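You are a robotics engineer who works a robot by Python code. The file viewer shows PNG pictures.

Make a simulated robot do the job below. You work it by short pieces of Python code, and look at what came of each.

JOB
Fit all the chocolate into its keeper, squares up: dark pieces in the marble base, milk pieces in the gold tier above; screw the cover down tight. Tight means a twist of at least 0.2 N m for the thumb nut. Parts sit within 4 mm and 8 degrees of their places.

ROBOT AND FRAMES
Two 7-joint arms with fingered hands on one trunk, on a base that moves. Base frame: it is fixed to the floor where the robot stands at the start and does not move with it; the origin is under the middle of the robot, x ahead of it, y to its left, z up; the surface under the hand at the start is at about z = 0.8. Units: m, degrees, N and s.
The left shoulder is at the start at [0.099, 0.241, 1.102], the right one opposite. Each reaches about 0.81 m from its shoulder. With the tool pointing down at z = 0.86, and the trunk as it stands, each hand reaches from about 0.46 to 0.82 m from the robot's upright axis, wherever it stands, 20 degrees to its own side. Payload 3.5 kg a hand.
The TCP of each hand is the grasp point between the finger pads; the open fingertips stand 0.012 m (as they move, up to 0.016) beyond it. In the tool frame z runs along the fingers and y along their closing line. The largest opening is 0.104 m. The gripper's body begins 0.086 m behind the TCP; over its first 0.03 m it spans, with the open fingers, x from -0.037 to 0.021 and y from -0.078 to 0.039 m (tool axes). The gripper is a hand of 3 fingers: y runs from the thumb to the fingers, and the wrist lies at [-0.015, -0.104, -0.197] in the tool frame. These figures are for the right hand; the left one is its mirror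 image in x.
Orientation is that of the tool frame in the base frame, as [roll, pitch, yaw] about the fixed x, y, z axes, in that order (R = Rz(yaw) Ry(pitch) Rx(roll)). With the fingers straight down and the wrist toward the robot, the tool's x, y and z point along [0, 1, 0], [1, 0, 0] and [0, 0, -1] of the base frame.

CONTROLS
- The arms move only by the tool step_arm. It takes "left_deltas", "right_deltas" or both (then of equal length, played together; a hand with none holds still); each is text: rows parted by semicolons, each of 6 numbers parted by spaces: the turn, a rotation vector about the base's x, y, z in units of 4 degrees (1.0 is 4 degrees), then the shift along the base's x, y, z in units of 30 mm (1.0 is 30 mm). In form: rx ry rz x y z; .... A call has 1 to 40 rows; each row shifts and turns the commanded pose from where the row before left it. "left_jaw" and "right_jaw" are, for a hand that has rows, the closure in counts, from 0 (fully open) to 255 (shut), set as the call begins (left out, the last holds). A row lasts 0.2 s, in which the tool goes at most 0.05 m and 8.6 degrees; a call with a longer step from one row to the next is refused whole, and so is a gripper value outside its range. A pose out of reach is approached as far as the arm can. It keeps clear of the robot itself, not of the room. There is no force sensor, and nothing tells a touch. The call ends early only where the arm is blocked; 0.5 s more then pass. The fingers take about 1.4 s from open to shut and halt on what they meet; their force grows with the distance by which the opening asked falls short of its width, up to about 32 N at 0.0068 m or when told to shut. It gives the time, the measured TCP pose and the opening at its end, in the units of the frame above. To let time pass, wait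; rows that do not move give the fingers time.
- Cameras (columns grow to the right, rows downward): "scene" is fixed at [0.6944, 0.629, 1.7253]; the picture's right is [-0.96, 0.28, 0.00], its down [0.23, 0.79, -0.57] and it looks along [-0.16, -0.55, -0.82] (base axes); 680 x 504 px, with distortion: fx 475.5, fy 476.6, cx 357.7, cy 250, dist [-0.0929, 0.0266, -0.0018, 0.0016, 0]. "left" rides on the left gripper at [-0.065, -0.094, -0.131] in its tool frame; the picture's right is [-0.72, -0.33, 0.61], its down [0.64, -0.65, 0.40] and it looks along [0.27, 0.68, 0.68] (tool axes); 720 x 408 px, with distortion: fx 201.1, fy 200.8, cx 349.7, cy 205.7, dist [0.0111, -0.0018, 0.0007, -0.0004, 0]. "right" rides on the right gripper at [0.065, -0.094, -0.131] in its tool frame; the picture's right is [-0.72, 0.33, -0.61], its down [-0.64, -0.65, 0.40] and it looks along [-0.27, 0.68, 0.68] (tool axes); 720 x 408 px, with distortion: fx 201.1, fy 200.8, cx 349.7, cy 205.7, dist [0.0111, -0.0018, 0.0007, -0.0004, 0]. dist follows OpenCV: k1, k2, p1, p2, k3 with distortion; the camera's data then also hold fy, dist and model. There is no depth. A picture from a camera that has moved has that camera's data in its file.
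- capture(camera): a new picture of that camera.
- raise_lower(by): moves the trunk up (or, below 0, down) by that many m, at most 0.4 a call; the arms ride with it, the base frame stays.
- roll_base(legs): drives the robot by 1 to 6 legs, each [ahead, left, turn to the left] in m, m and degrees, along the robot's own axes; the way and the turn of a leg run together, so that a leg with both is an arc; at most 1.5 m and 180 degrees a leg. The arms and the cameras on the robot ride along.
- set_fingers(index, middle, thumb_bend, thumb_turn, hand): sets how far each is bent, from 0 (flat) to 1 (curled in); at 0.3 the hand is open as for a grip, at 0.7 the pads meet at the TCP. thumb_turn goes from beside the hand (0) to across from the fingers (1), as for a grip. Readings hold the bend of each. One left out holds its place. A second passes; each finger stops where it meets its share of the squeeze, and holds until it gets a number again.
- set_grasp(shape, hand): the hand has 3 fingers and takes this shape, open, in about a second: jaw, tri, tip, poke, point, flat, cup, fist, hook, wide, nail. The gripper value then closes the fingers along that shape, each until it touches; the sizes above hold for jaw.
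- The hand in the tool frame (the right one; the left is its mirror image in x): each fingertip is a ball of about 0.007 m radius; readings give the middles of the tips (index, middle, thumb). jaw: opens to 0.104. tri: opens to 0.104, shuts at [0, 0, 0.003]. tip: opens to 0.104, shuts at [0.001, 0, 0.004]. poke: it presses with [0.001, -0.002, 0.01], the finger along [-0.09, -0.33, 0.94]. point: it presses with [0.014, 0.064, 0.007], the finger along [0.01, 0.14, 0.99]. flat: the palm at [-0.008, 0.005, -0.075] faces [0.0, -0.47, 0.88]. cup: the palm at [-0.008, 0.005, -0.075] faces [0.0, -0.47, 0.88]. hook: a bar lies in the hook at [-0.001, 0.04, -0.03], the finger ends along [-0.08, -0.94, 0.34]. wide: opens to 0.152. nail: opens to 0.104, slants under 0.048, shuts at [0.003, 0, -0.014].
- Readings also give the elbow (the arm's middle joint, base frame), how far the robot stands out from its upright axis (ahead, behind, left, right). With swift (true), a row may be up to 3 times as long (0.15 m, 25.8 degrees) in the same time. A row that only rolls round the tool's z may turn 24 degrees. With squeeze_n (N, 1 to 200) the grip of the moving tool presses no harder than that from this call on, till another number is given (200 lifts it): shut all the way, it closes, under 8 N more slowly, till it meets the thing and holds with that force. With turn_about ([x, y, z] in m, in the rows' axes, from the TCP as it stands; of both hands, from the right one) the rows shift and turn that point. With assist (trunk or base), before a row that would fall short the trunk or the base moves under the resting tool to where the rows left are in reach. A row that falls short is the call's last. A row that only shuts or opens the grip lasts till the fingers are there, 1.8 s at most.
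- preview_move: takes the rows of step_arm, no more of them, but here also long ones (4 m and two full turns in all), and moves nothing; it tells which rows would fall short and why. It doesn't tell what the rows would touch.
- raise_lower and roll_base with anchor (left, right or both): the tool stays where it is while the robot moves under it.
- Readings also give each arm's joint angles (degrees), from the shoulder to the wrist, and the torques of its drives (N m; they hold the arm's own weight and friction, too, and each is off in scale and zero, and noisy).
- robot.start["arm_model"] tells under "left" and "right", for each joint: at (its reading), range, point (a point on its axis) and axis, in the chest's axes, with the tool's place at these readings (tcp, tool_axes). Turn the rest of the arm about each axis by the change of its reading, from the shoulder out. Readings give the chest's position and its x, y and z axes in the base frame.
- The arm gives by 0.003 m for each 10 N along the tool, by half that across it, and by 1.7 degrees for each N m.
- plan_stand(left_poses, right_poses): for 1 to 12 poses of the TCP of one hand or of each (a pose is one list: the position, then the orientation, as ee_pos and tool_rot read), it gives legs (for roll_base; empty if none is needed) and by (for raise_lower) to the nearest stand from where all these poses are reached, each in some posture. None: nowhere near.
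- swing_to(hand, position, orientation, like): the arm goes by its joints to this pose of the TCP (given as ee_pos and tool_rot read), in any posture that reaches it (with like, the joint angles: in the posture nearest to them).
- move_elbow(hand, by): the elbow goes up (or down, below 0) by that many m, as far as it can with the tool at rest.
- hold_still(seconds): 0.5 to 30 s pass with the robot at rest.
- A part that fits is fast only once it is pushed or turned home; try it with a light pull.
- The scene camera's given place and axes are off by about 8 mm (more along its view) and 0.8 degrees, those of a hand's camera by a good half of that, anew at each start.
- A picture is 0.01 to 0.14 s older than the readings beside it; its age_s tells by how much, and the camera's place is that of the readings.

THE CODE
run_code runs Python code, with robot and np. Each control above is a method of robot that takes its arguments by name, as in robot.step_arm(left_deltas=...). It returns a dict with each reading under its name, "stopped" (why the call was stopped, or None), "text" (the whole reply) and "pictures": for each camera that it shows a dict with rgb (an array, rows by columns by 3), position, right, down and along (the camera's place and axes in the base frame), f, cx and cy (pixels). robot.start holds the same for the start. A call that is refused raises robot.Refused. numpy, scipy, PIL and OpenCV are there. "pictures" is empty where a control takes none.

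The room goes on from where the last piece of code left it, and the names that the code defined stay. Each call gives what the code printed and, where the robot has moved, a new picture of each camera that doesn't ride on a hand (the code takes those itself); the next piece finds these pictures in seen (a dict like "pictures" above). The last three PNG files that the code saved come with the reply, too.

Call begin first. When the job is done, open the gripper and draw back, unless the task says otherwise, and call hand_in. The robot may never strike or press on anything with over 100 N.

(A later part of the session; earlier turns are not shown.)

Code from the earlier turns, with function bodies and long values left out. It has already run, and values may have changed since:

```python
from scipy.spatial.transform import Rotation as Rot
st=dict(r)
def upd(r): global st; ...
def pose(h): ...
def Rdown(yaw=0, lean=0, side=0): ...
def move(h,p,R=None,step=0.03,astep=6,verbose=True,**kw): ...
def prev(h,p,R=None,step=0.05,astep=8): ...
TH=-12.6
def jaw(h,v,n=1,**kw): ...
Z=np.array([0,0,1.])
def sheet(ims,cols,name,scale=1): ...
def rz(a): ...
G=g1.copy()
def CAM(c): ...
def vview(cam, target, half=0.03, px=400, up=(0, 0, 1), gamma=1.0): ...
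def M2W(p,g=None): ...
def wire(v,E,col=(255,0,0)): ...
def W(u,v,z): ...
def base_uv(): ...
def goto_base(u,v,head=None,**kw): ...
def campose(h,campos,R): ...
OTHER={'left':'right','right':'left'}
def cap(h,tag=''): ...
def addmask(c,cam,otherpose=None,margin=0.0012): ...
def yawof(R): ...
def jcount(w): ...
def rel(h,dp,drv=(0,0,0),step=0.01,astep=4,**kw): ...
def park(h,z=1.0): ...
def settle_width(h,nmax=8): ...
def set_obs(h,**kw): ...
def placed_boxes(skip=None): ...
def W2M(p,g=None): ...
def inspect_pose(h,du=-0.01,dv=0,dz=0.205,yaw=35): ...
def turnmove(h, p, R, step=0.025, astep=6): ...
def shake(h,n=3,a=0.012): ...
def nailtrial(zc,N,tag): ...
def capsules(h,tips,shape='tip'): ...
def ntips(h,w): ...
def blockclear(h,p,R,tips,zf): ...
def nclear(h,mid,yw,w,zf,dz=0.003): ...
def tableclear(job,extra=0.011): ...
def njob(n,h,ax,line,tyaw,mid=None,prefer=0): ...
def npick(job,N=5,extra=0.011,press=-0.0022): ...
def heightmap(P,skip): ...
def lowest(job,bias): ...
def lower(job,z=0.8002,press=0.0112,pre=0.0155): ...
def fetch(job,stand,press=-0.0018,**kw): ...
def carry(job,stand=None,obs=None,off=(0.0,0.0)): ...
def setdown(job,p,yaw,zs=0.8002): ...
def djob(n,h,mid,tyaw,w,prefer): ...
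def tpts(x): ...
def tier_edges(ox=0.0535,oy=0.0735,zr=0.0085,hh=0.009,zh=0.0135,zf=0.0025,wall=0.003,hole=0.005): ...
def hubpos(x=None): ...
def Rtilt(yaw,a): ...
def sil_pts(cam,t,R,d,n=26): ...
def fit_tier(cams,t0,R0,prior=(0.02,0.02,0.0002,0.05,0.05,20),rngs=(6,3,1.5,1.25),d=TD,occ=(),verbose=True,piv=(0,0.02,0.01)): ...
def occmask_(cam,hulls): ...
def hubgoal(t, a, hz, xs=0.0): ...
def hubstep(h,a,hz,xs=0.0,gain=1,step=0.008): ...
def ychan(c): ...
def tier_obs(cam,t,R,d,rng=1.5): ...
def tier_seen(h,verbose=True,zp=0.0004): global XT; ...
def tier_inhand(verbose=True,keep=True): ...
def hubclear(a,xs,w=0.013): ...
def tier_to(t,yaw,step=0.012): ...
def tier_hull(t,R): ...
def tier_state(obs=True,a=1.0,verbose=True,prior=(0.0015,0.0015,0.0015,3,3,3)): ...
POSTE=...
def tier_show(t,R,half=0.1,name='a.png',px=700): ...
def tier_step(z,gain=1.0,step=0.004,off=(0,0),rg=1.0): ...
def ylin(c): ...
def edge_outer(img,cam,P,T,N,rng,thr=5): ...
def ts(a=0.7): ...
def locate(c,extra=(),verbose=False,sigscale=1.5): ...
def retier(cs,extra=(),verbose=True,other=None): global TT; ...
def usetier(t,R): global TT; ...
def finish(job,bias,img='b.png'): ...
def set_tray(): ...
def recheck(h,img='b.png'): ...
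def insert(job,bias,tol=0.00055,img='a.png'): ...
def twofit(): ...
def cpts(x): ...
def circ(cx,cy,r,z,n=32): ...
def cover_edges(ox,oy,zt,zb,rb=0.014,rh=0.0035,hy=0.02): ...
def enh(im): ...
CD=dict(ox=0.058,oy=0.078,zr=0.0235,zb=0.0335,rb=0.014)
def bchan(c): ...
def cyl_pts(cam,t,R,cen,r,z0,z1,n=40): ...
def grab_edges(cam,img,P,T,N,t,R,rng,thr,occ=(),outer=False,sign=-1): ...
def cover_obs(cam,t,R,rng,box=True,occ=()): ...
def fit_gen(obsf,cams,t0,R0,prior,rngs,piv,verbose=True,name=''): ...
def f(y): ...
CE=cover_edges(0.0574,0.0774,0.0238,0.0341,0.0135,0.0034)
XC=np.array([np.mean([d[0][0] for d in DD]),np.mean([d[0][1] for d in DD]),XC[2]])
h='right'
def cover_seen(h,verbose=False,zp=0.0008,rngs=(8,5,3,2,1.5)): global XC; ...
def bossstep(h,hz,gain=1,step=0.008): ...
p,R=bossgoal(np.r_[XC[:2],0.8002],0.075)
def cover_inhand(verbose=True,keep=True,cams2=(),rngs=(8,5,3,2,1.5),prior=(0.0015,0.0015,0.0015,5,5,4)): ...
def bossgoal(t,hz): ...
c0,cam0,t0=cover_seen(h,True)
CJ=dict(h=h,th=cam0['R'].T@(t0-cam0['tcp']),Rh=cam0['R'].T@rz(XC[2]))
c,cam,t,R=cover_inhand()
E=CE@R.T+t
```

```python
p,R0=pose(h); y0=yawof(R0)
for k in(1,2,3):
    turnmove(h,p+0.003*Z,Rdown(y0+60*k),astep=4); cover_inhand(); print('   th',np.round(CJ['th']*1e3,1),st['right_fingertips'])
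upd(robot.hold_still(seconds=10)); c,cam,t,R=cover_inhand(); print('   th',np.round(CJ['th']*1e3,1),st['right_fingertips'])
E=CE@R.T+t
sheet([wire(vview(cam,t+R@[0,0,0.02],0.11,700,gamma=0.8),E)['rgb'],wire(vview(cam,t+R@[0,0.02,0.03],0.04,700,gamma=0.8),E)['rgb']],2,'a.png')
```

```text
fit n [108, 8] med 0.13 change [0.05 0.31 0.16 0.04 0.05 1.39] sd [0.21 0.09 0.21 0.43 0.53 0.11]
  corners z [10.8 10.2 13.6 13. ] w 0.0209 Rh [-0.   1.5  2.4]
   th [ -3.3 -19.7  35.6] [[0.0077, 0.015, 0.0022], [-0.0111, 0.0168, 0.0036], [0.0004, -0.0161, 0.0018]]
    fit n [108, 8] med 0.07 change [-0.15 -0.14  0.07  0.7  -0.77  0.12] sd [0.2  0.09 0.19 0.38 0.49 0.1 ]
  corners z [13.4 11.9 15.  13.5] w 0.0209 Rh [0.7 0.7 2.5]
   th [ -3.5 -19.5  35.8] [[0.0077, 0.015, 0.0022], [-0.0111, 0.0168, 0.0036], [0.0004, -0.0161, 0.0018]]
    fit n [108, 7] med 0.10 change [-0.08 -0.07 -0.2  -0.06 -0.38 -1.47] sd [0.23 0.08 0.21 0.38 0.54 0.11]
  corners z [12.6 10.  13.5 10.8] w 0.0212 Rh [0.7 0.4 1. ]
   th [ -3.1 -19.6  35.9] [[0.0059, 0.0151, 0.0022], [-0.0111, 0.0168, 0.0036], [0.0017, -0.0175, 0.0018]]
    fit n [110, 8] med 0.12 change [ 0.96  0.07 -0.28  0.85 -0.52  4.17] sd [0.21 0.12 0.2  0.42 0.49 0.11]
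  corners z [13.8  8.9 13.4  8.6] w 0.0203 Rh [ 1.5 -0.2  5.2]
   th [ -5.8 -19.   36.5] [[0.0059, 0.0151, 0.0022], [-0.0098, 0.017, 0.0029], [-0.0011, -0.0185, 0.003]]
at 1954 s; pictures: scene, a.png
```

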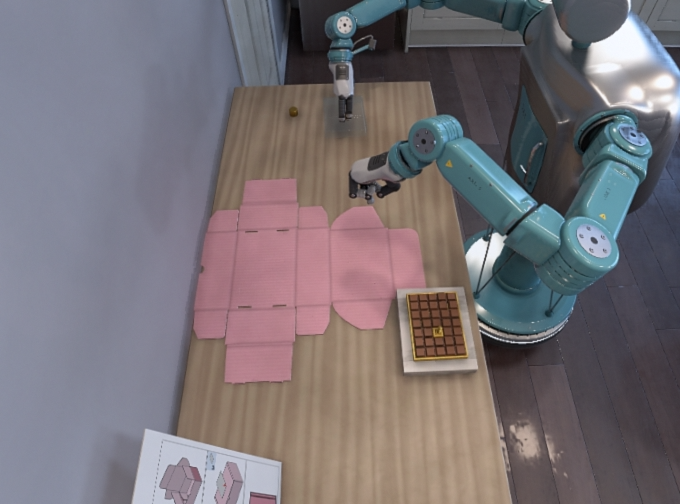

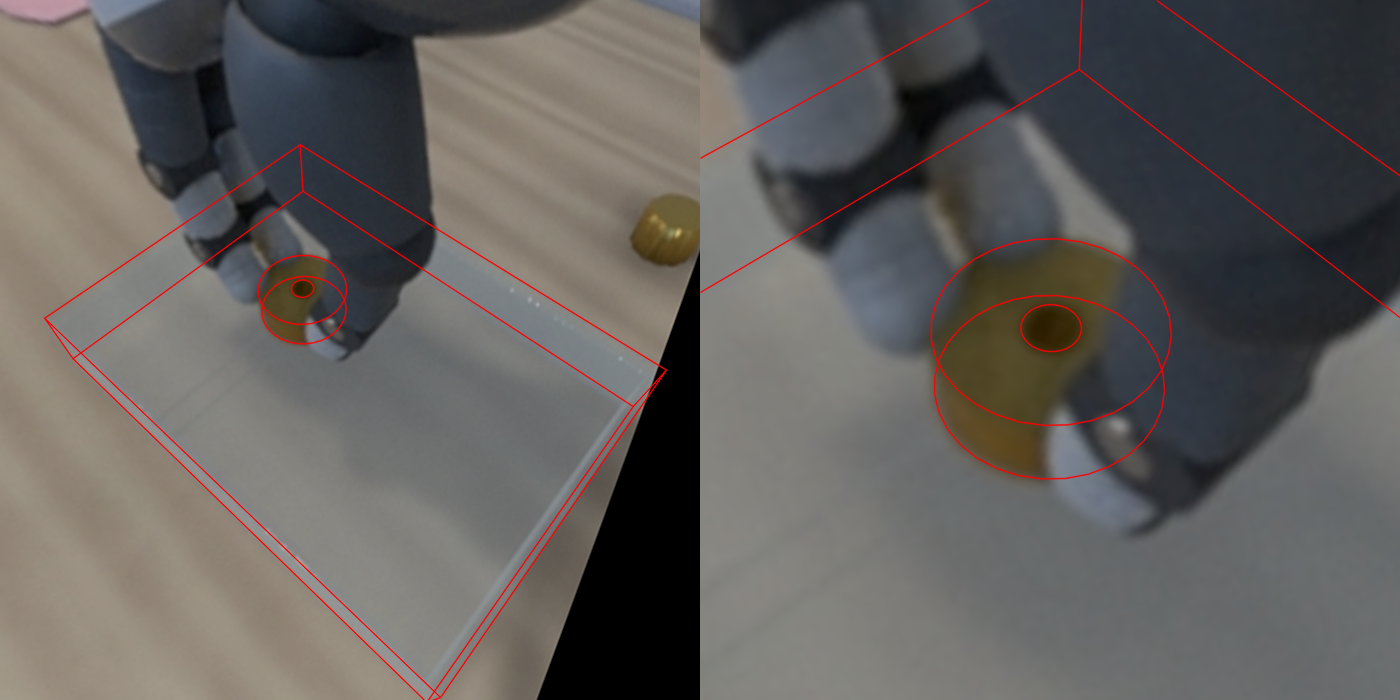

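```python
rel(h,[0,0,-0.0105],step=0.0025); c,cam,t,R=cover_inhand(); XC=np.r_[t[:2],np.degrees(np.arctan2(R[1,0],R[0,0]))]
jaw(h,jcount(0.042)); upd(robot.hold_still(seconds=0.5)); rel(h,[0,0,0.05],step=0.008)
cover_seen(h,True,rngs=(14,10,6,3,2,1.5)); print(XC)
turnmove(h,np.r_[XC[:2],0.90],Rdown(XC[2])); upd(robot.set_grasp(shape='wide',hand=h)); print(st['right_fingertips'],st['right_width'])
for cnt in(30,62):
    jaw(h,cnt,squeeze_n=10); upd(robot.hold_still(seconds=0.5)); print(cnt,st['right_fingertips'],st['right_width'])
cl=cap('left'); jaw(h,25); c,cam,t=cover_seen(h,True,rngs=(14,10,6,3,2,1.5)); E=CE@rz(XC[2]).T+t
sheet([wire(vview(cam,t+[0,0,0.04],0.13,700,gamma=0.8),E)['rgb'],vview(CAM(cl),pose(h)[0]+0.03*Z,0.13,700,gamma=0.8)['rgb']],2,'a.png')
```

```text
fit n [107, 8] med 0.10 change [-0.59 -0.2   0.18 -1.93  0.2  -2.61] sd [0.21 0.08 0.2  0.37 0.51 0.11]
  corners z [0.7 1.1 0.9 1.3] w 0.0203 Rh [-0.4 -0.   2.6]
    fit n [141, 31] med 0.17 change [ 0.88 -1.42 -0.01 -0.07 -0.01 -0.08] sd [0.14 0.07 0.22 0.09 0.1  0.1 ]
[  0.4362  -0.399  -14.2458]
[[0.0058, 0.0819, -0.0136], [-0.0107, 0.0775, -0.0104], [-0.0012, -0.0815, -0.013]] 0.1471
30 [[0.0064, 0.0737, -0.0078], [-0.0107, 0.0743, -0.0067], [0.0, -0.0741, -0.0069]] 0.1338
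62 [[0.0051, 0.0644, -0.0001], [-0.0113, 0.0649, 0.0003], [0.0001, -0.0641, -0.001]] 0.1151
    fit n [108, 40] med 0.12 change [ 0.62  2.11  0.13 -0.    0.   -0.05] sd [0.15 0.11 0.34 0.1  0.1  0.14]
at 1969 s; pictures: scene, a.png
```

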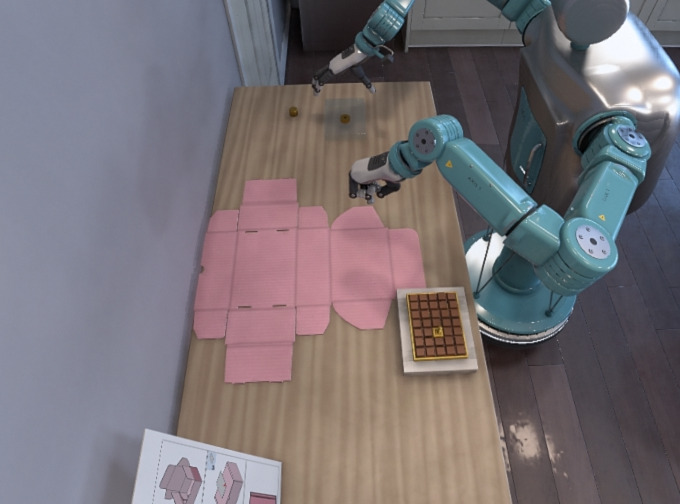

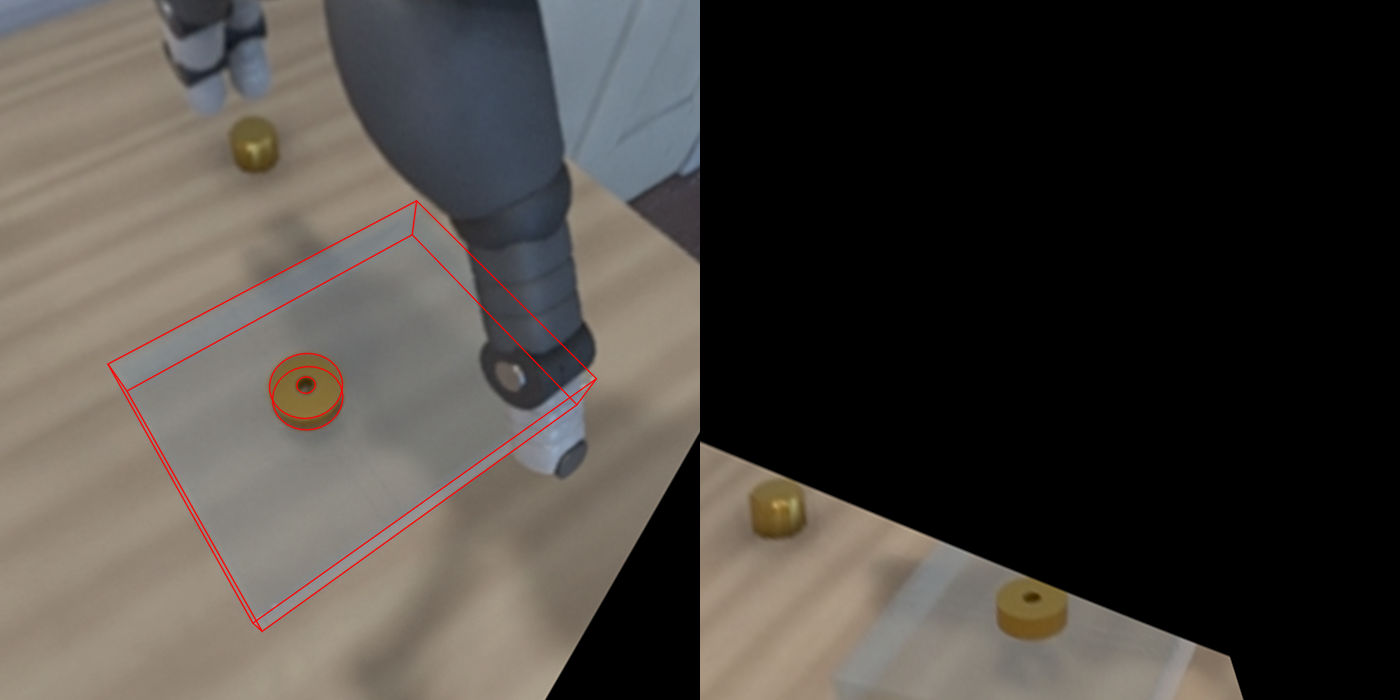

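```python
Rl=Rdown(TH-45,15); pl=campose('left',W(0.47,-0.09,0.96),Rl); print(prev('left',pl,Rl)[:60]); move('left',pl,Rl,verbose=False)
def bossgoal(t,hz):
    R=Rdown(XC[2]); return t+rz(XC[2])@[0,0.005,hz]-R@[-0.0015,0,0],R
for hz in(0.05,0.028,0.016): bossstep(h,hz,step=0.008)
for it in range(4):
    dp,c,cam,t=bossstep(h,0.0115,gain=0); e=rz(XC[2]).T@dp
    if abs(e[:2]).max()<0.0015 and abs(e[2])<0.001: break
    bossstep(h,0.0115,gain=0.8,step=0.002)
jaw(h,255,squeeze_n=8); upd(robot.hold_still(seconds=0.8)); print(settle_width(h)); c0,cam0,t0=cover_seen(h,True)
print(st['right_fingertips'],(cam0['tcp']+np.array(st['right_fingertips'])@cam0['R'].T)[:,2]-t0[2])
CJ=dict(h=h,th=cam0['R'].T@(t0-cam0['tcp']),Rh=cam0['R'].T@rz(XC[2]))
def cshow(t,R,name='a.png'):
    E=CE@R.T+t; sheet([wire(vview(cm,t+R@[0,0,0.02],0.11,700,gamma=0.8),E)['rgb'] for cm in CJ['cams']],2,name)
def cchk():
    c,cam,t,R=cover_inhand(cams2=[cap('left')]); print('   th',np.round(CJ['th']*1e3,1),np.round(Rot.from_matrix(Rdown(0)@CJ['Rh']).as_rotvec(degrees=True),1)); return t,R
rel(h,[0,0,0.008],step=0.002); cchk(); shake(h,2,0.008); upd(robot.hold_still(seconds=8)); t,R=cchk(); cshow(t,R)
```

```text
every row is in reach
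left fingertips at the last pose, as n
  to go [ -0.6   7.5 -48.1] [ 0.1 -0.1 -0.3] z 0.8004
  to go [ -1.    0.1 -22.6] [-0.1 -0.2  0.1] z 0.8009
  to go [  0.8   0.5 -11.6] [-0.1 -0.1  0.2] z 0.8007
  to go [ 0.5 -1.3 -4.2] [-0.   0.4  0. ] z 0.8000
  to go [ 0.4 -1.3 -4.1] [-0.   0.4  0. ] z 0.8001
  to go [-0.8  1.1 -1.4] [-0.1 -0.2  0.1] z 0.8002
  to go [-0.8  1.  -1.4] [-0.1 -0.2  0.1] z 0.8002
  to go [ 0.3  1.3 -0.6] [-0.1 -0.1  0.1] z 0.8003
0.1151
    fit n [101, 40] med 0.11 change [-0.98  0.57  0.85 -0.01  0.01 -0.64] sd [0.11 0.08 0.18 0.09 0.09 0.09]
[[0.0061, 0.0643, -0.001], [-0.0113, 0.0619, 0.0036], [0.0004, -0.0634, -0.0012]] [0.0132 0.0086 0.0131]
    fit n [101, 40, 102, 40] med 0.19 change [-0.46 -0.09 -0.89  0.57  0.23  0.5 ] sd [0.07 0.07 0.11 0.1  0.17 0.07]
  corners z [8.4 6.8 8.8 7.1] w 0.1143 Rh [ 0.3  0.9 89.7]
   th [-4.4 -1.1 13.2] [ 0.8  0.4 -0.3]
    fit n [102, 40, 99, 40] med 0.19 change [-0.86 -0.23  0.15 -1.25  0.3   0.37] sd [0.07 0.08 0.11 0.09 0.15 0.08]
  corners z [ 6.6  8.9  7.8 10. ] w 0.1142 Rh [-0.9  0.1 90.1]
   th [-5.2 -1.9 12.6] [-0.5  0.7  0.1]
at 1991 s; pictures: scene, a.png
```

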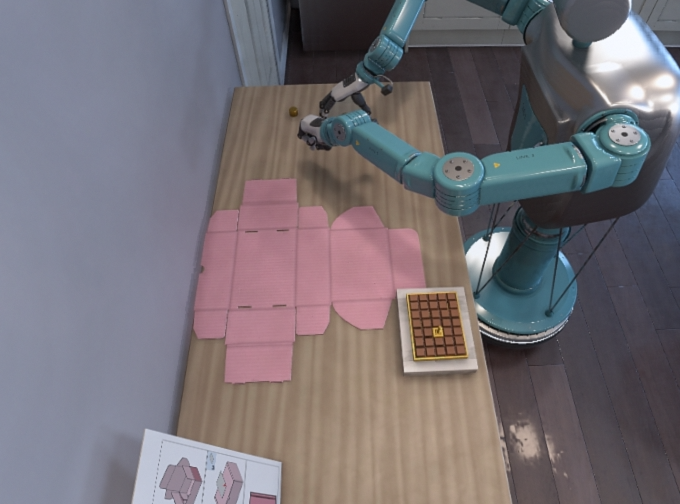

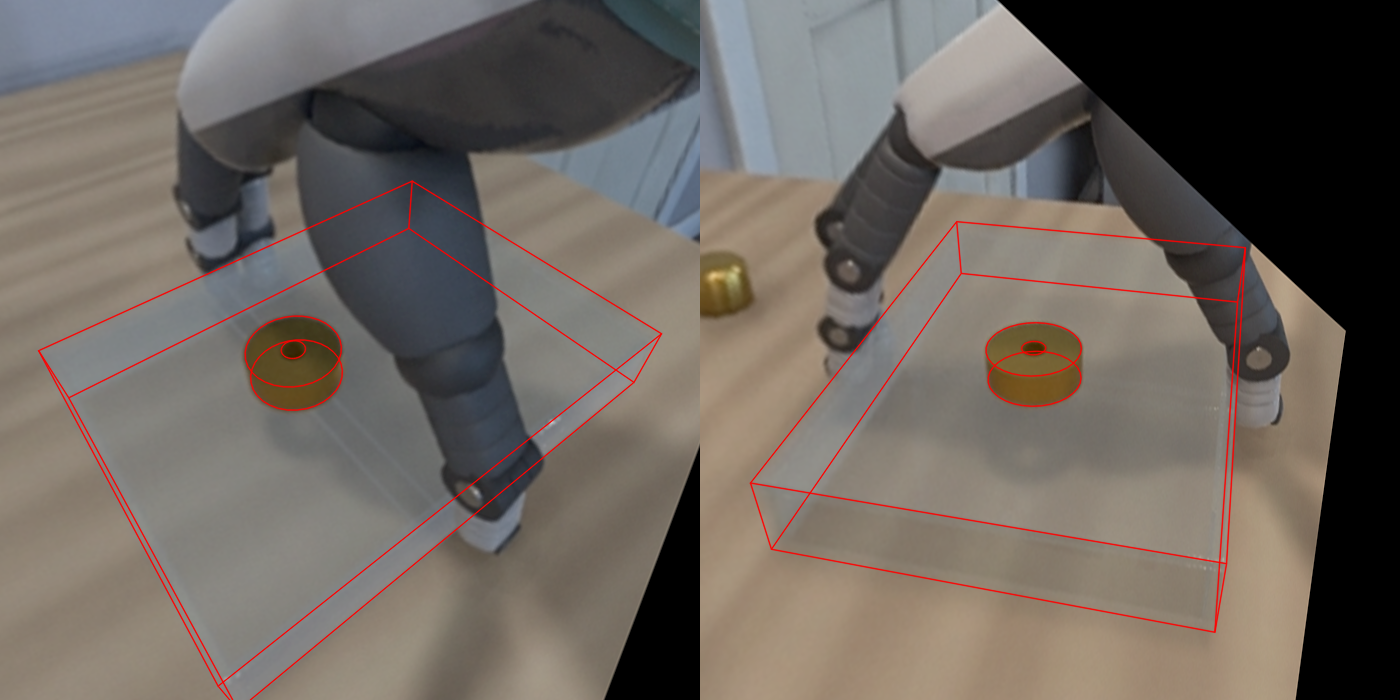

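```python
cover_inhand(); th0=CJ['th'].copy(); upd(robot.hold_still(seconds=5)); shake(h,2,0.01); c,cam,t,R=cover_inhand(); print(np.round((CJ['th']-th0)*1e3,2))
park('left')
def cover_to(t,yaw,step=0.012):
    R=rz(yaw)@CJ['Rh'].T; turnmove(CJ['h'],np.array(t)-R@CJ['th'],R,step=step,astep=4)
    if st[CJ['h']+'_width']<0.108: raise RuntimeError('lost')
b=base_uv(); cover_to([t[0],t[1],0.84],XC[2],0.008); cover_to(W(b[0]+0.60,b[1]-0.15,0.89),G[3]); cover_inhand(); print(np.round((CJ['th']-th0)*1e3,2))
goto_base(-0.17,0.42)
set_obs('left',du=-0.05,dv=0.22,dz=0.17,yaw=42,lean=12)
cover_to(M2W([0,0,0.885]),G[3]+0.8)
def cover_hull(t,R): return np.array([[a*0.0585,b*0.0785,z] for a in(1,-1) for b in(1,-1) for z in(-0.001,0.025)])@R.T+t
def cover_state(a=1.0,verbose=False,prior=(0.0012,0.0012,0.0012,2,2,2),rngs=(4,2.5,1.5,1.25)):
    h=CJ['h']; c1=cap(h,'cover'); cam=CAM(c1); t0=cam['tcp']+cam['R']@CJ['th']; R0=cam['R']@CJ['Rh']; ex=placed_boxes()
    locate(c1,ex+[cover_hull(t0,R0)],verbose); cam=addmask(c1,CAM(c1),margin=0.003); t0=cam['tcp']+cam['R']@CJ['th']; R0=cam['R']@CJ['Rh']
    c2=cap(OTHER[h],'cover'); locate(c2,ex+[cover_hull(t0,R0)],verbose); cams=[cam,addmask(c2,CAM(c2),(cam['tcp'],cam['R']),margin=0.003)]
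    t,R,D=fit_gen(cover_obs,cams,t0,R0,prior,rngs,(0,0.02,0.028),verbose)
    if a:
        CJ['th']=(1-a)*CJ['th']+a*cam['R'].T@(t-cam['tcp']); CJ['Rh']=Rot.from_matrix([CJ['Rh'],cam['R'].T@R]).mean([1-a,a]).as_matrix()
    CJ['cam']=cam; CJ['cams']=cams
    e=W2M(t+R@[0,0.02,0.024])-[0,0.02,0.024]; an=Rot.from_matrix(rz(G[3]).T@R).as_rotvec(degrees=True)
    print('  hole',np.round(e*1e3,2),np.round(an,2),'w',st[h+'_width'],'th',np.round(CJ['th']*1e3,1),'loc',[c['loc'] and c['loc']['n'] for c in(c1,c2)])
    return t,R,e,an
def cover_show(t,R,name='a.png',px=700):
    ims=[]
    for hf,q in((0.105,[0,0,0.005]),(0.028,[0,0.02,0.025])):
        for cam in CJ['cams']:
            v=vview(cam,t+R@q,hf,px,gamma=0.8); wire(v,CE@R.T+t); wire(v,M2W(POSTE[-12:].reshape(-1,3)).reshape(-1,2,3),(0,255,0)); ims.append(v['rgb'])
    sheet(ims,2,name)
t,R,e,an=cover_state(verbose=True); cover_show(t,R)
```

```text
fit n [102, 40] med 0.11 change [-0.19  0.15 -0.05 -0.29 -0.34  0.01] sd [0.13 0.08 0.22 0.23 0.31 0.11]
  corners z [ 6.6  9.7  7.1 10.1] w 0.1142 Rh [-0.8 -0.4 90.1]
    fit n [101, 40] med 0.10 change [ 0.03  0.3   0.15 -0.48  0.2  -0.23] sd [0.13 0.08 0.21 0.22 0.3  0.11]
  corners z [ 7.9 12.4  8.8 13.3] w 0.1149 Rh [-1.4 -0.6 89.8]
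[ 0.07 -0.14 -0.32]
left at [ 0.5604 -0.2637  0.9375] err mm [-0.1 -3.8 -2.5] deg [-0.08 -0.05  0.  ]
left at [0.5105 0.0673 1.0002] err mm [0.6 3.5 0.2] deg [-0.13  0.18 -0.3 ]
    fit n [100, 37] med 0.12 change [ 0.22  0.2  -0.98 -0.4  -0.42 -0.32] sd [0.13 0.09 0.24 0.25 0.34 0.11]
  corners z [90.  90.6 89.8 90.4] w 0.1131 Rh [-1.4 -1.2 89.5]
[0.05 0.17 0.52]
base [-0.1706  0.4167] -12.3
right loc n 64 med 0.08 nz [-0.15 -0.78 -0.4 ] [-0.02  0.01  0.07] sd [0.13 0.15 0.29]
left loc n 74 med 0.07 nz [ 0.81 -0.69  0.24] [-0.   -0.04  0.14] sd [0.16 0.18 0.27]
    fit n [97, 40, 75, 40] med 0.20 change [ 0.09 -0.31 -0.1   0.77  0.79  0.43] sd [0.07 0.07 0.08 0.08 0.13 0.07]
  hole [ -0.02  -0.91 883.19] [0.61 0.61 1.25] w 0.1138 th [-5.1 -1.9 13.4] loc [64, 74]
at 2016 s; pictures: scene, a.png
```

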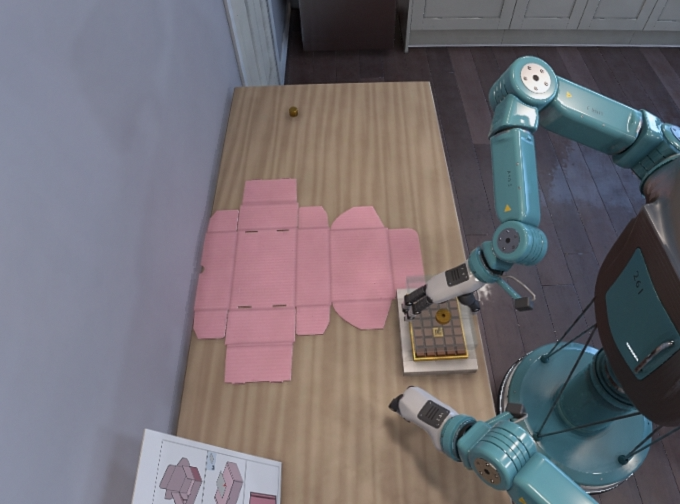

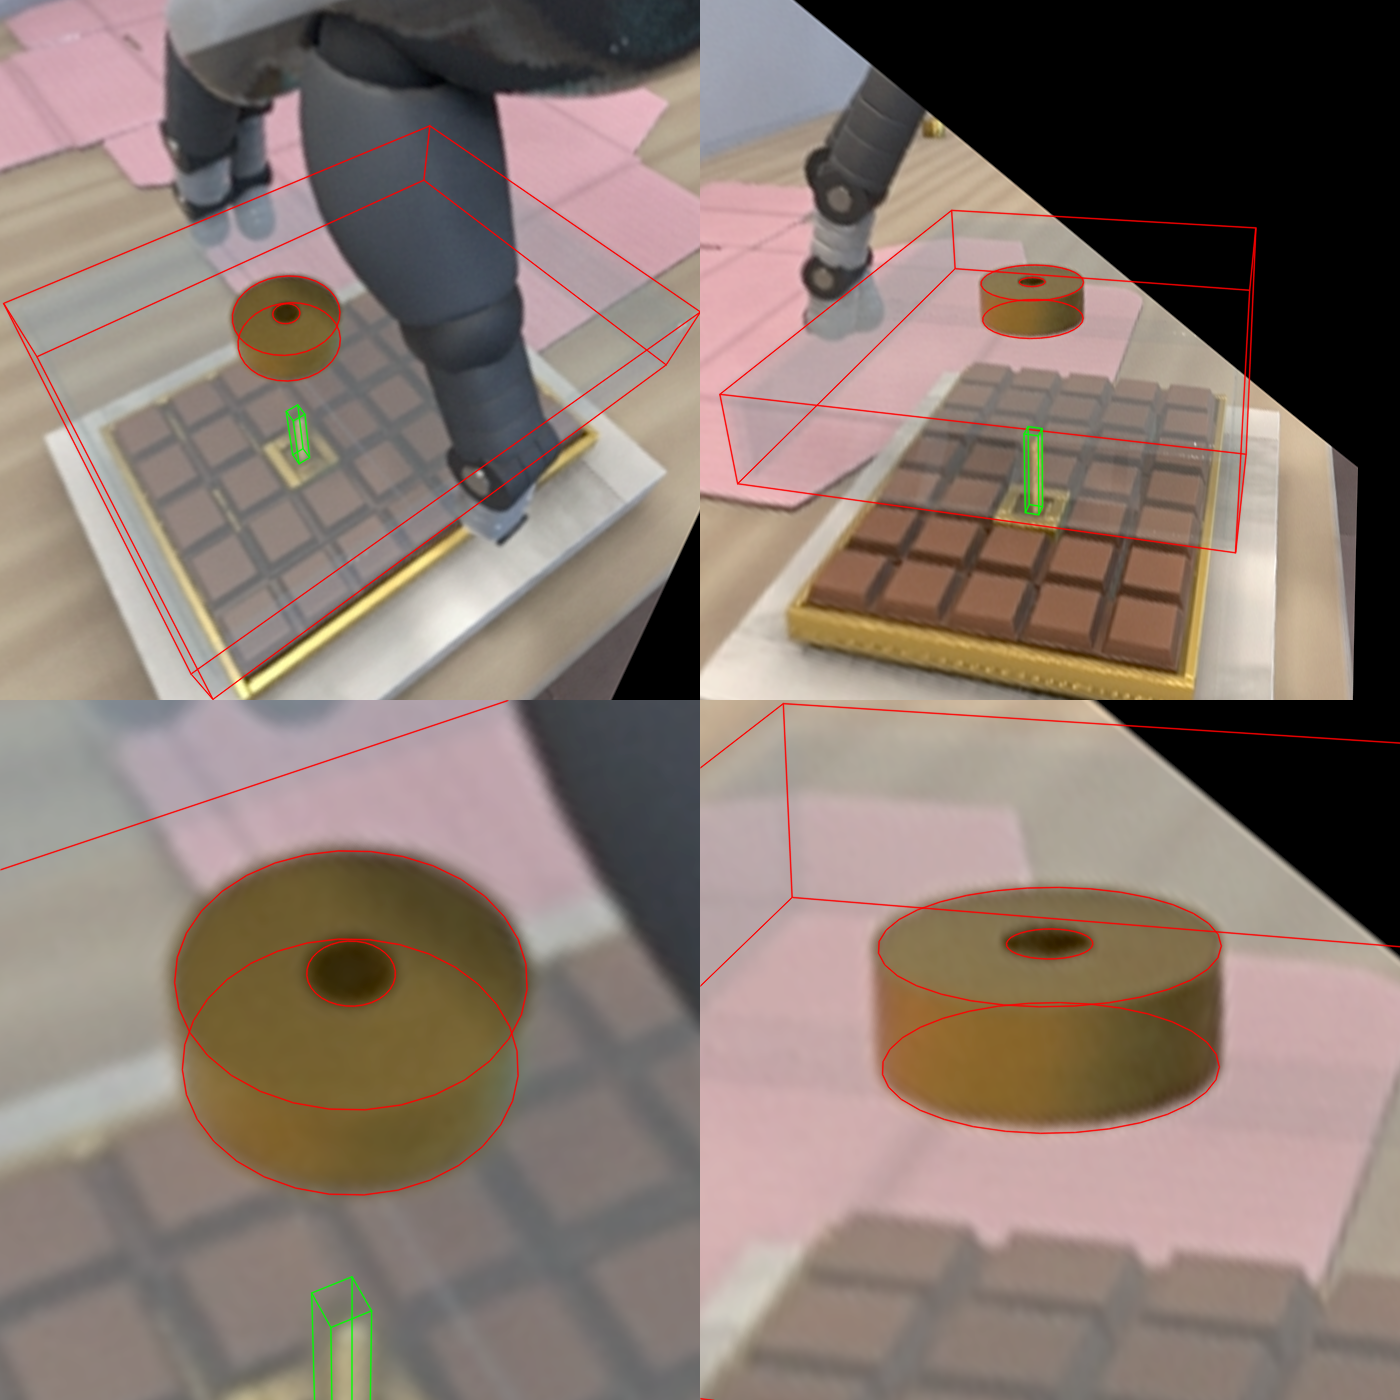

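```python
CY=0.75
def cover_step(z,gain=1.0,step=0.004,off=(0,0),rg=1.0,yaw=None):
    cam=CJ['cam']; Rc=rz(G[3]+(CY if yaw is None else yaw)); R=Rc@CJ['Rh'].T; t=M2W([off[0],0.02+off[1],z])-Rc@[0,0.02,0]; p=t-R@CJ['th']
    return rel(CJ['h'],(p-cam['tcp'])*gain,Rot.from_matrix(R@cam['R'].T).as_rotvec(degrees=True)*gain*rg,step=step)
cover_step(0.865,step=0.006); t,R,e,an=cover_state(0.7)
cover_step(0.855); t,R,e,an=cover_state(0.7)
for it in range(8):
    cover_step(0.8525,0.8,step=0.002); t,R,e,an=cover_state(0.7)
    if abs(e[:2]).max()<0.00045 and abs(an[:2]).max()<0.5 and abs(an[2]-CY)<0.4: break
for z in(0.849,0.8455):
    cover_step(z,1,step=0.001); t,R,e,an=cover_state(0.7)
    if e[2]>z+0.0015: print('blocked?'); break
cover_show(t,R)
```

```text
hole [  0.95  -0.11 863.5 ] [-0.87 -0.05  0.55] w 0.1111 th [-5.2 -2.1 13.9] loc [61, 64]
  hole [ -0.74   0.14 854.68] [-0.54 -0.02 -0.1 ] w 0.1111 th [-5.2 -2.1 14.2] loc [58, 58]
  hole [  0.29  -0.01 853.61] [0.91 0.21 0.89] w 0.112 th [-5.1 -2.  14.3] loc [58, 57]
  hole [ -0.28  -0.07 852.51] [0.36 0.31 1.41] w 0.112 th [-5.  -2.  14.2] loc [58, 57]
  hole [ -0.47   0.33 852.71] [0.09 0.26 0.69] w 0.112 th [-5.  -2.1 14.2] loc [58, 57]
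  hole [ -0.35   0.18 852.7 ] [0.11 0.17 0.67] w 0.112 th [-5.  -2.1 14.1] loc [58, 57]
  hole [  0.41  -0.9  848.43] [ 0.28 -0.44  0.68] w 0.112 th [-4.9 -2.1 14. ] loc [58, 54]
  hole [ -0.83  -0.19 846.3 ] [-0.35  0.46  0.61] w 0.112 th [-5.  -2.2 14.2] loc [58, 54]
at 2023 s; pictures: scene, a.png
```

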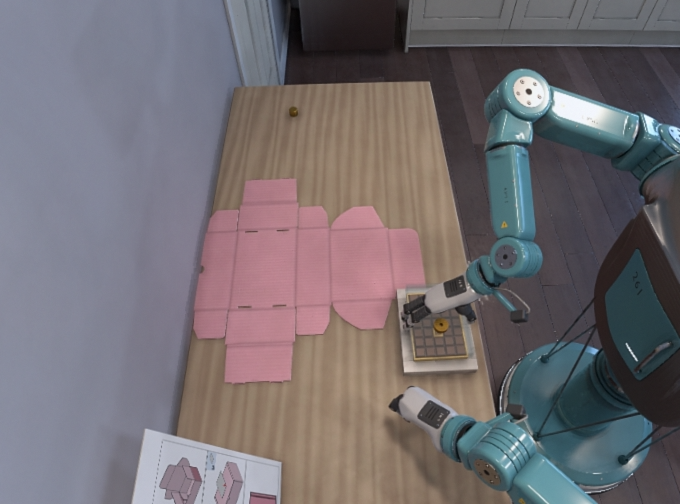

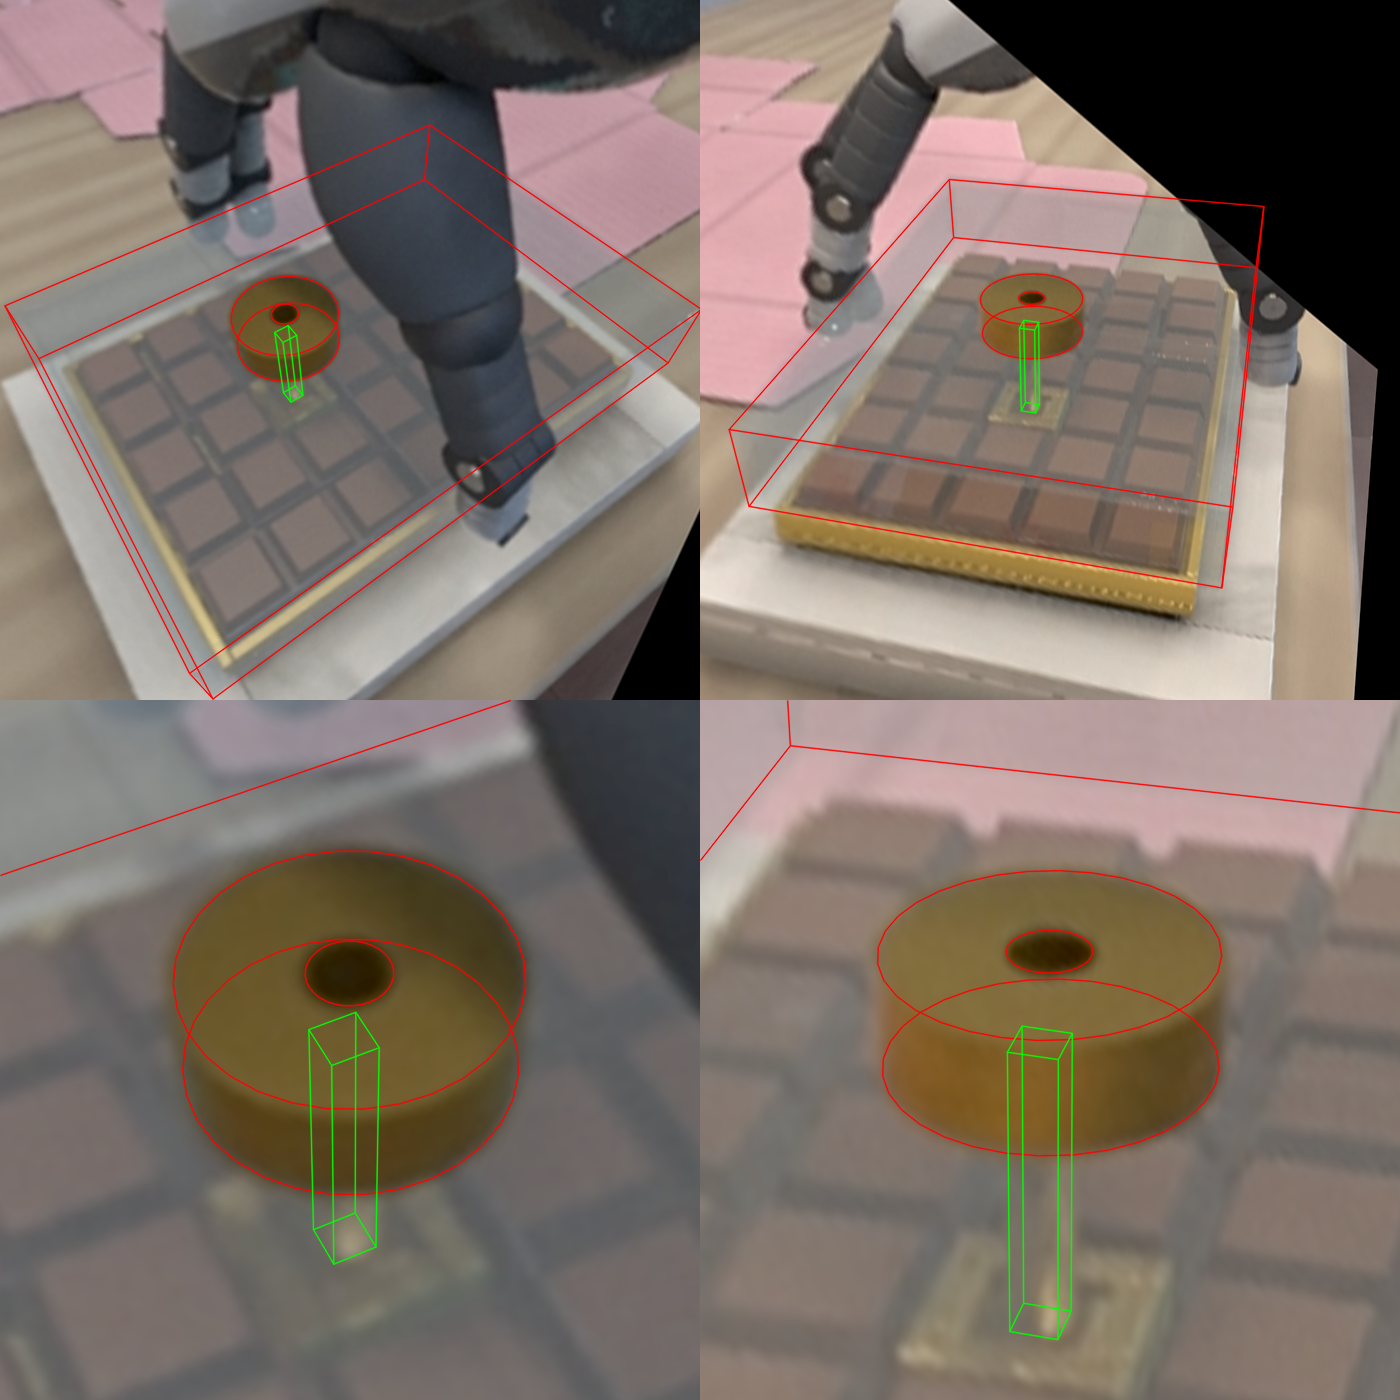

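```python
OFF=np.array([0.0004,-0.0001])
for it in range(8):
    cover_step(0.8428,0.8,step=0.0012,off=OFF); t,R,e,an=cover_state(0.7)
    if abs(e[:2]-OFF).max()<0.0005 and abs(an[:2]).max()<0.5 and abs(an[2]-CY)<0.35 and e[2]<0.8436: break
for z in(0.8395,0.8365):
    cover_step(z,1,step=0.001,off=OFF,rg=0.6); t,R,e,an=cover_state(0.7)
    if e[2]>z+0.0015 or abs(an[:2]).max()>1.3: print('blocked?'); break
cover_show(t,R)
```

```text
hole [  0.38   0.53 843.64] [0.33 0.14 1.23] w 0.1121 th [-5.1 -2.2 14.1] loc [57, 52]
  hole [  0.79  -0.61 843.06] [-0.35 -0.04  0.35] w 0.1131 th [-4.9 -2.3 13.8] loc [59, 53]
  hole [  0.88   0.21 842.54] [-0.07  0.12  0.41] w 0.1131 th [-4.9 -2.4 13.8] loc [59, 52]
  hole [ -0.11   0.74 839.44] [0.19 0.1  0.87] w 0.1132 th [-5.  -2.4 13.8] loc [59, 52]
  hole [  0.73   0.62 837.81] [0.27 0.4  0.89] w 0.1132 th [-4.9 -2.4 13.8] loc [58, 51]
at 2027 s; pictures: scene, a.png
```

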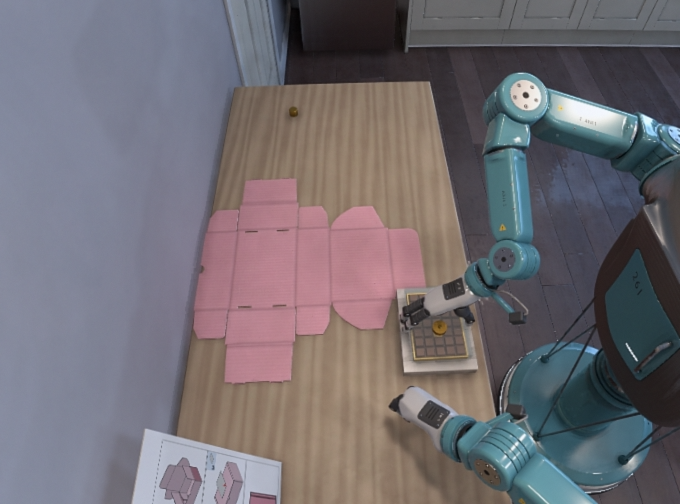

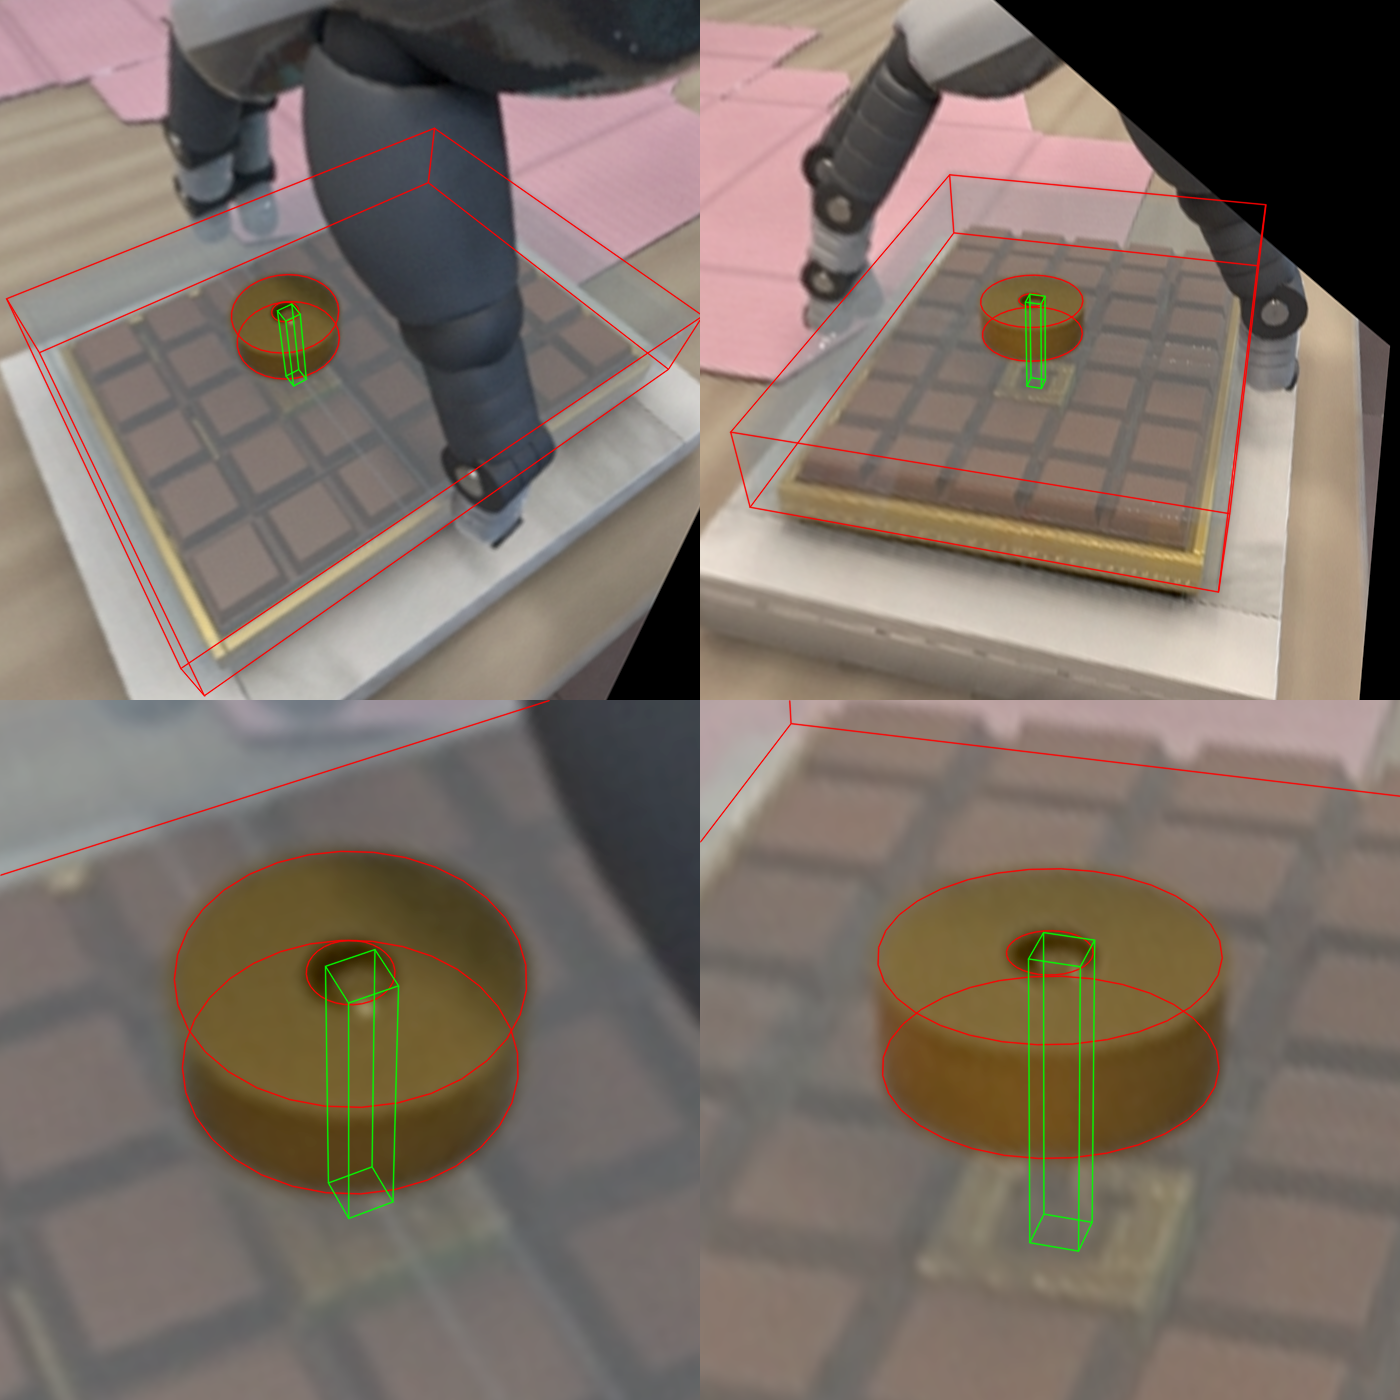

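```python
OFF=np.array([0.0001,0.0]); CY=0.6
for z in(0.833,0.8295,0.827,0.8255):
    cover_step(z,1,step=0.0012,off=OFF,rg=0.6); t,R,e,an=cover_state(0.7)
    if e[2]>z+0.002 or abs(an[:2]).max()>1.3: print('blocked?'); break
cover_show(t,R)
```

```text
hole [  0.82  -0.83 833.11] [-0.9   0.35  0.67] w 0.1131 th [-5.3 -2.5 13.5] loc [59, 50]
  hole [  0.15   0.29 829.64] [-0.28 -0.37  0.64] w 0.1131 th [-5.3 -2.5 13.5] loc [58, 49]
  hole [  0.49   0.35 827.12] [ 0.63 -0.34  0.23] w 0.1155 th [-5.  -2.4 13.2] loc [58, 49]
  hole [ -0.7   -0.4  826.65] [0.74 0.14 0.7 ] w 0.1155 th [-4.8 -2.2 13.1] loc [58, 48]
at 2030 s; pictures: scene, a.png
```

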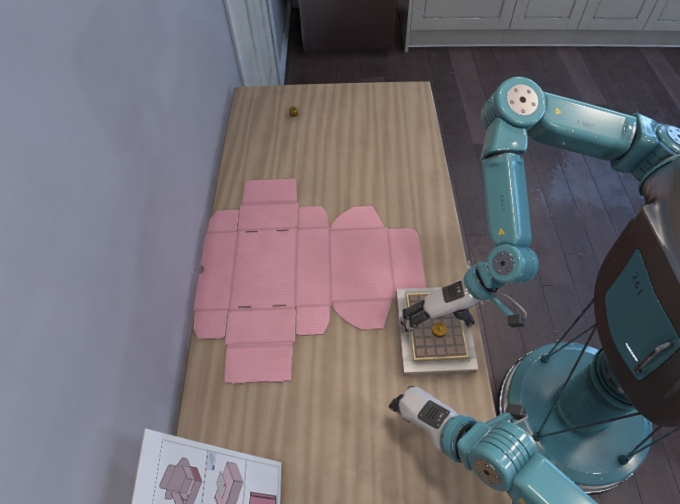

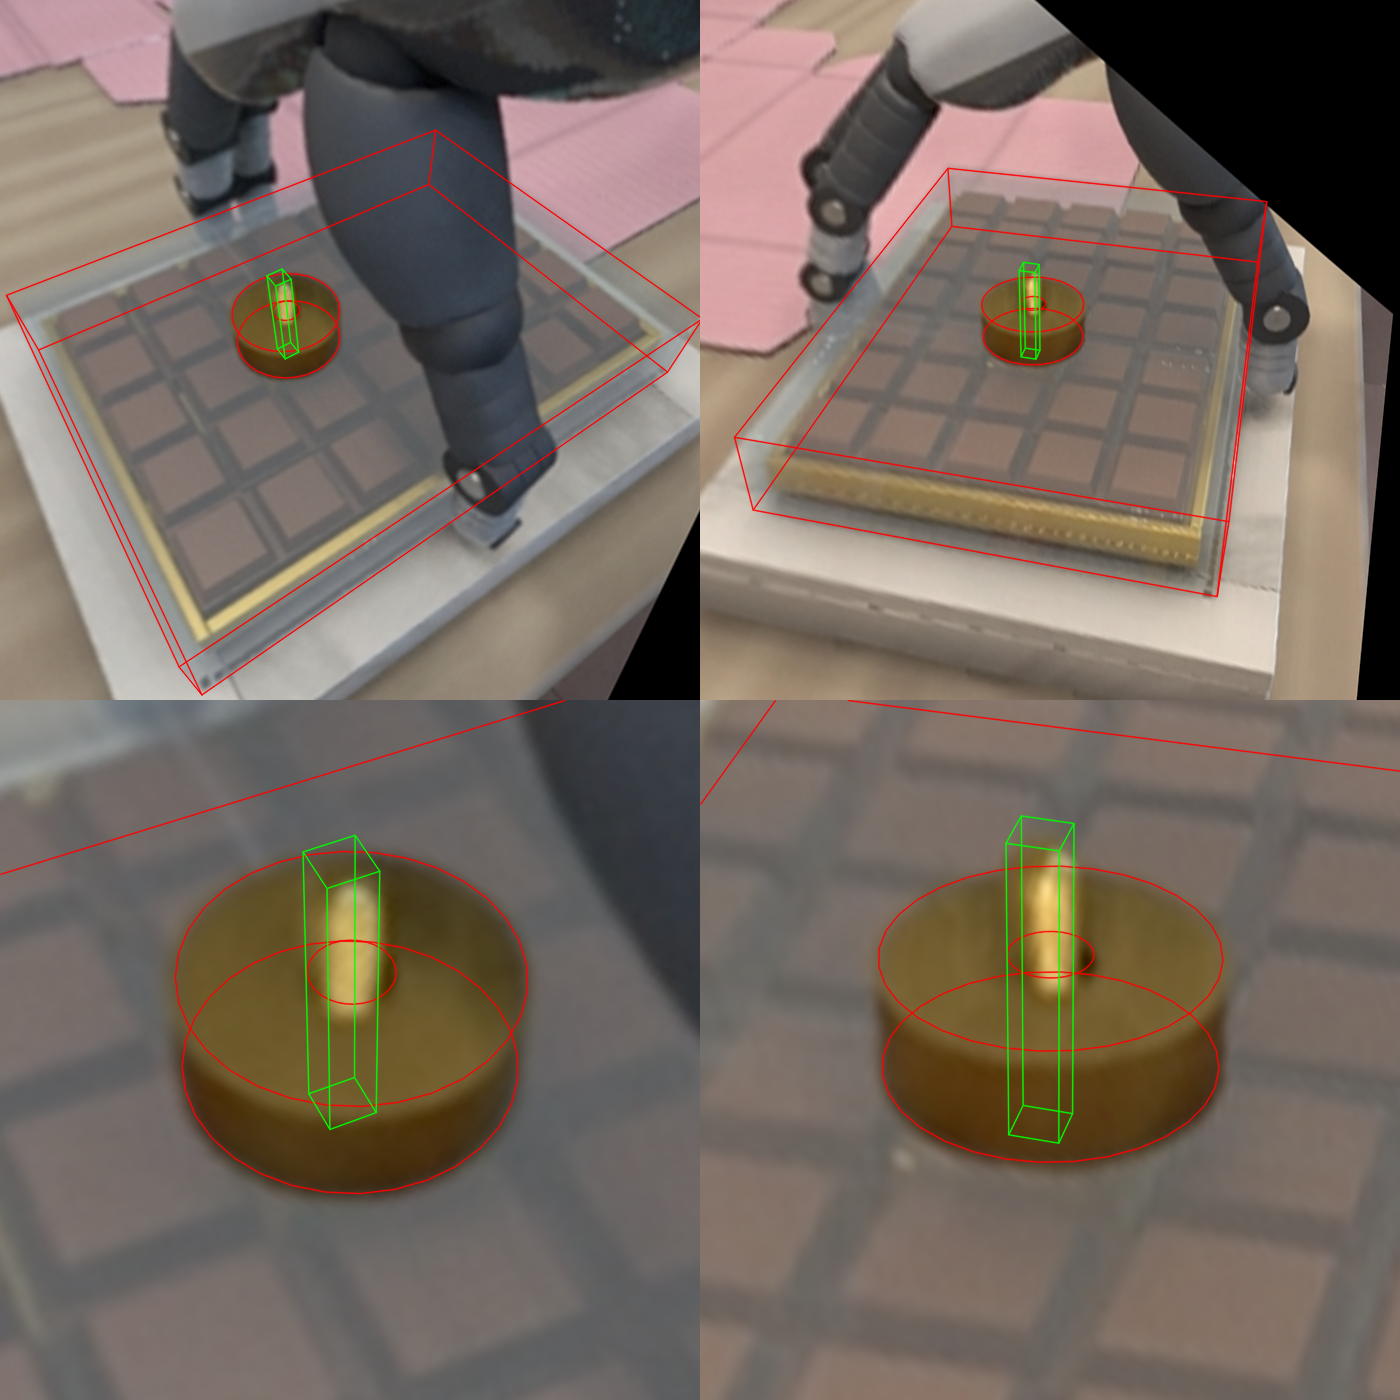

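```python
rel(h,rz(G[3])@[0.0005,0.0003,-0.0004],step=0.001); jaw(h,28); upd(robot.hold_still(seconds=0.6)); rel(h,[0,0,0.012],step=0.004); rel(h,[0,0,0.06],step=0.01)
upd(robot.set_grasp(shape='jaw',hand=h)); jaw(h,jcount(0.04))
p,Rr=inspect_pose(h,du=-0.05,dv=-0.04,dz=0.225,yaw=30); turnmove(h,p,Rr)
CT=(t,R)
def cover_meas(show=True):
    global CT
    cs=[cap('right'),cap('left')]
    for c in cs: locate(c,[cover_hull(*CT)],True)
    cams=[addmask(cs[0],CAM(cs[0]),(CAM(cs[1])['tcp'],CAM(cs[1])['R'])) if 0 else addmask(cs[0],CAM(cs[0])),addmask(cs[1],CAM(cs[1]))]
    t,R,D=fit_gen(cover_obs,cams,*CT,(0.002,0.002,0.002,2,2,2),(4,2.5,1.5,1.25),(0,0.02,0.028)); CT=(t,R); CJ['cams']=cams
    print('cover',np.round((W2M(t+R@[0,0.02,0])-[0,0.02,0])*1e3,2),np.round(Rot.from_matrix(rz(G[3]).T@R).as_rotvec(degrees=True),2))
    if show: cover_show(t,R)
    return cs
cs=cover_meas()
```

```text
right loc n 56 med 0.07 nz [ 0.46 -0.02 -0.33] [ 0.01 -0.03  0.13] sd [0.18 0.21 0.45]
left loc n 66 med 0.07 nz [0.47 0.22 0.42] [-0.01 -0.01  0.11] sd [0.16 0.23 0.36]
    fit n [140, 34, 129, 40] med 0.23 change [0.24 1.27 0.52 0.25 0.96 0.14] sd [0.04 0.09 0.12 0.1  0.18 0.05]
cover [ -1.01   1.29 827.19] [0.99 1.1  0.84]
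at 2039 s; pictures: scene, a.png
```

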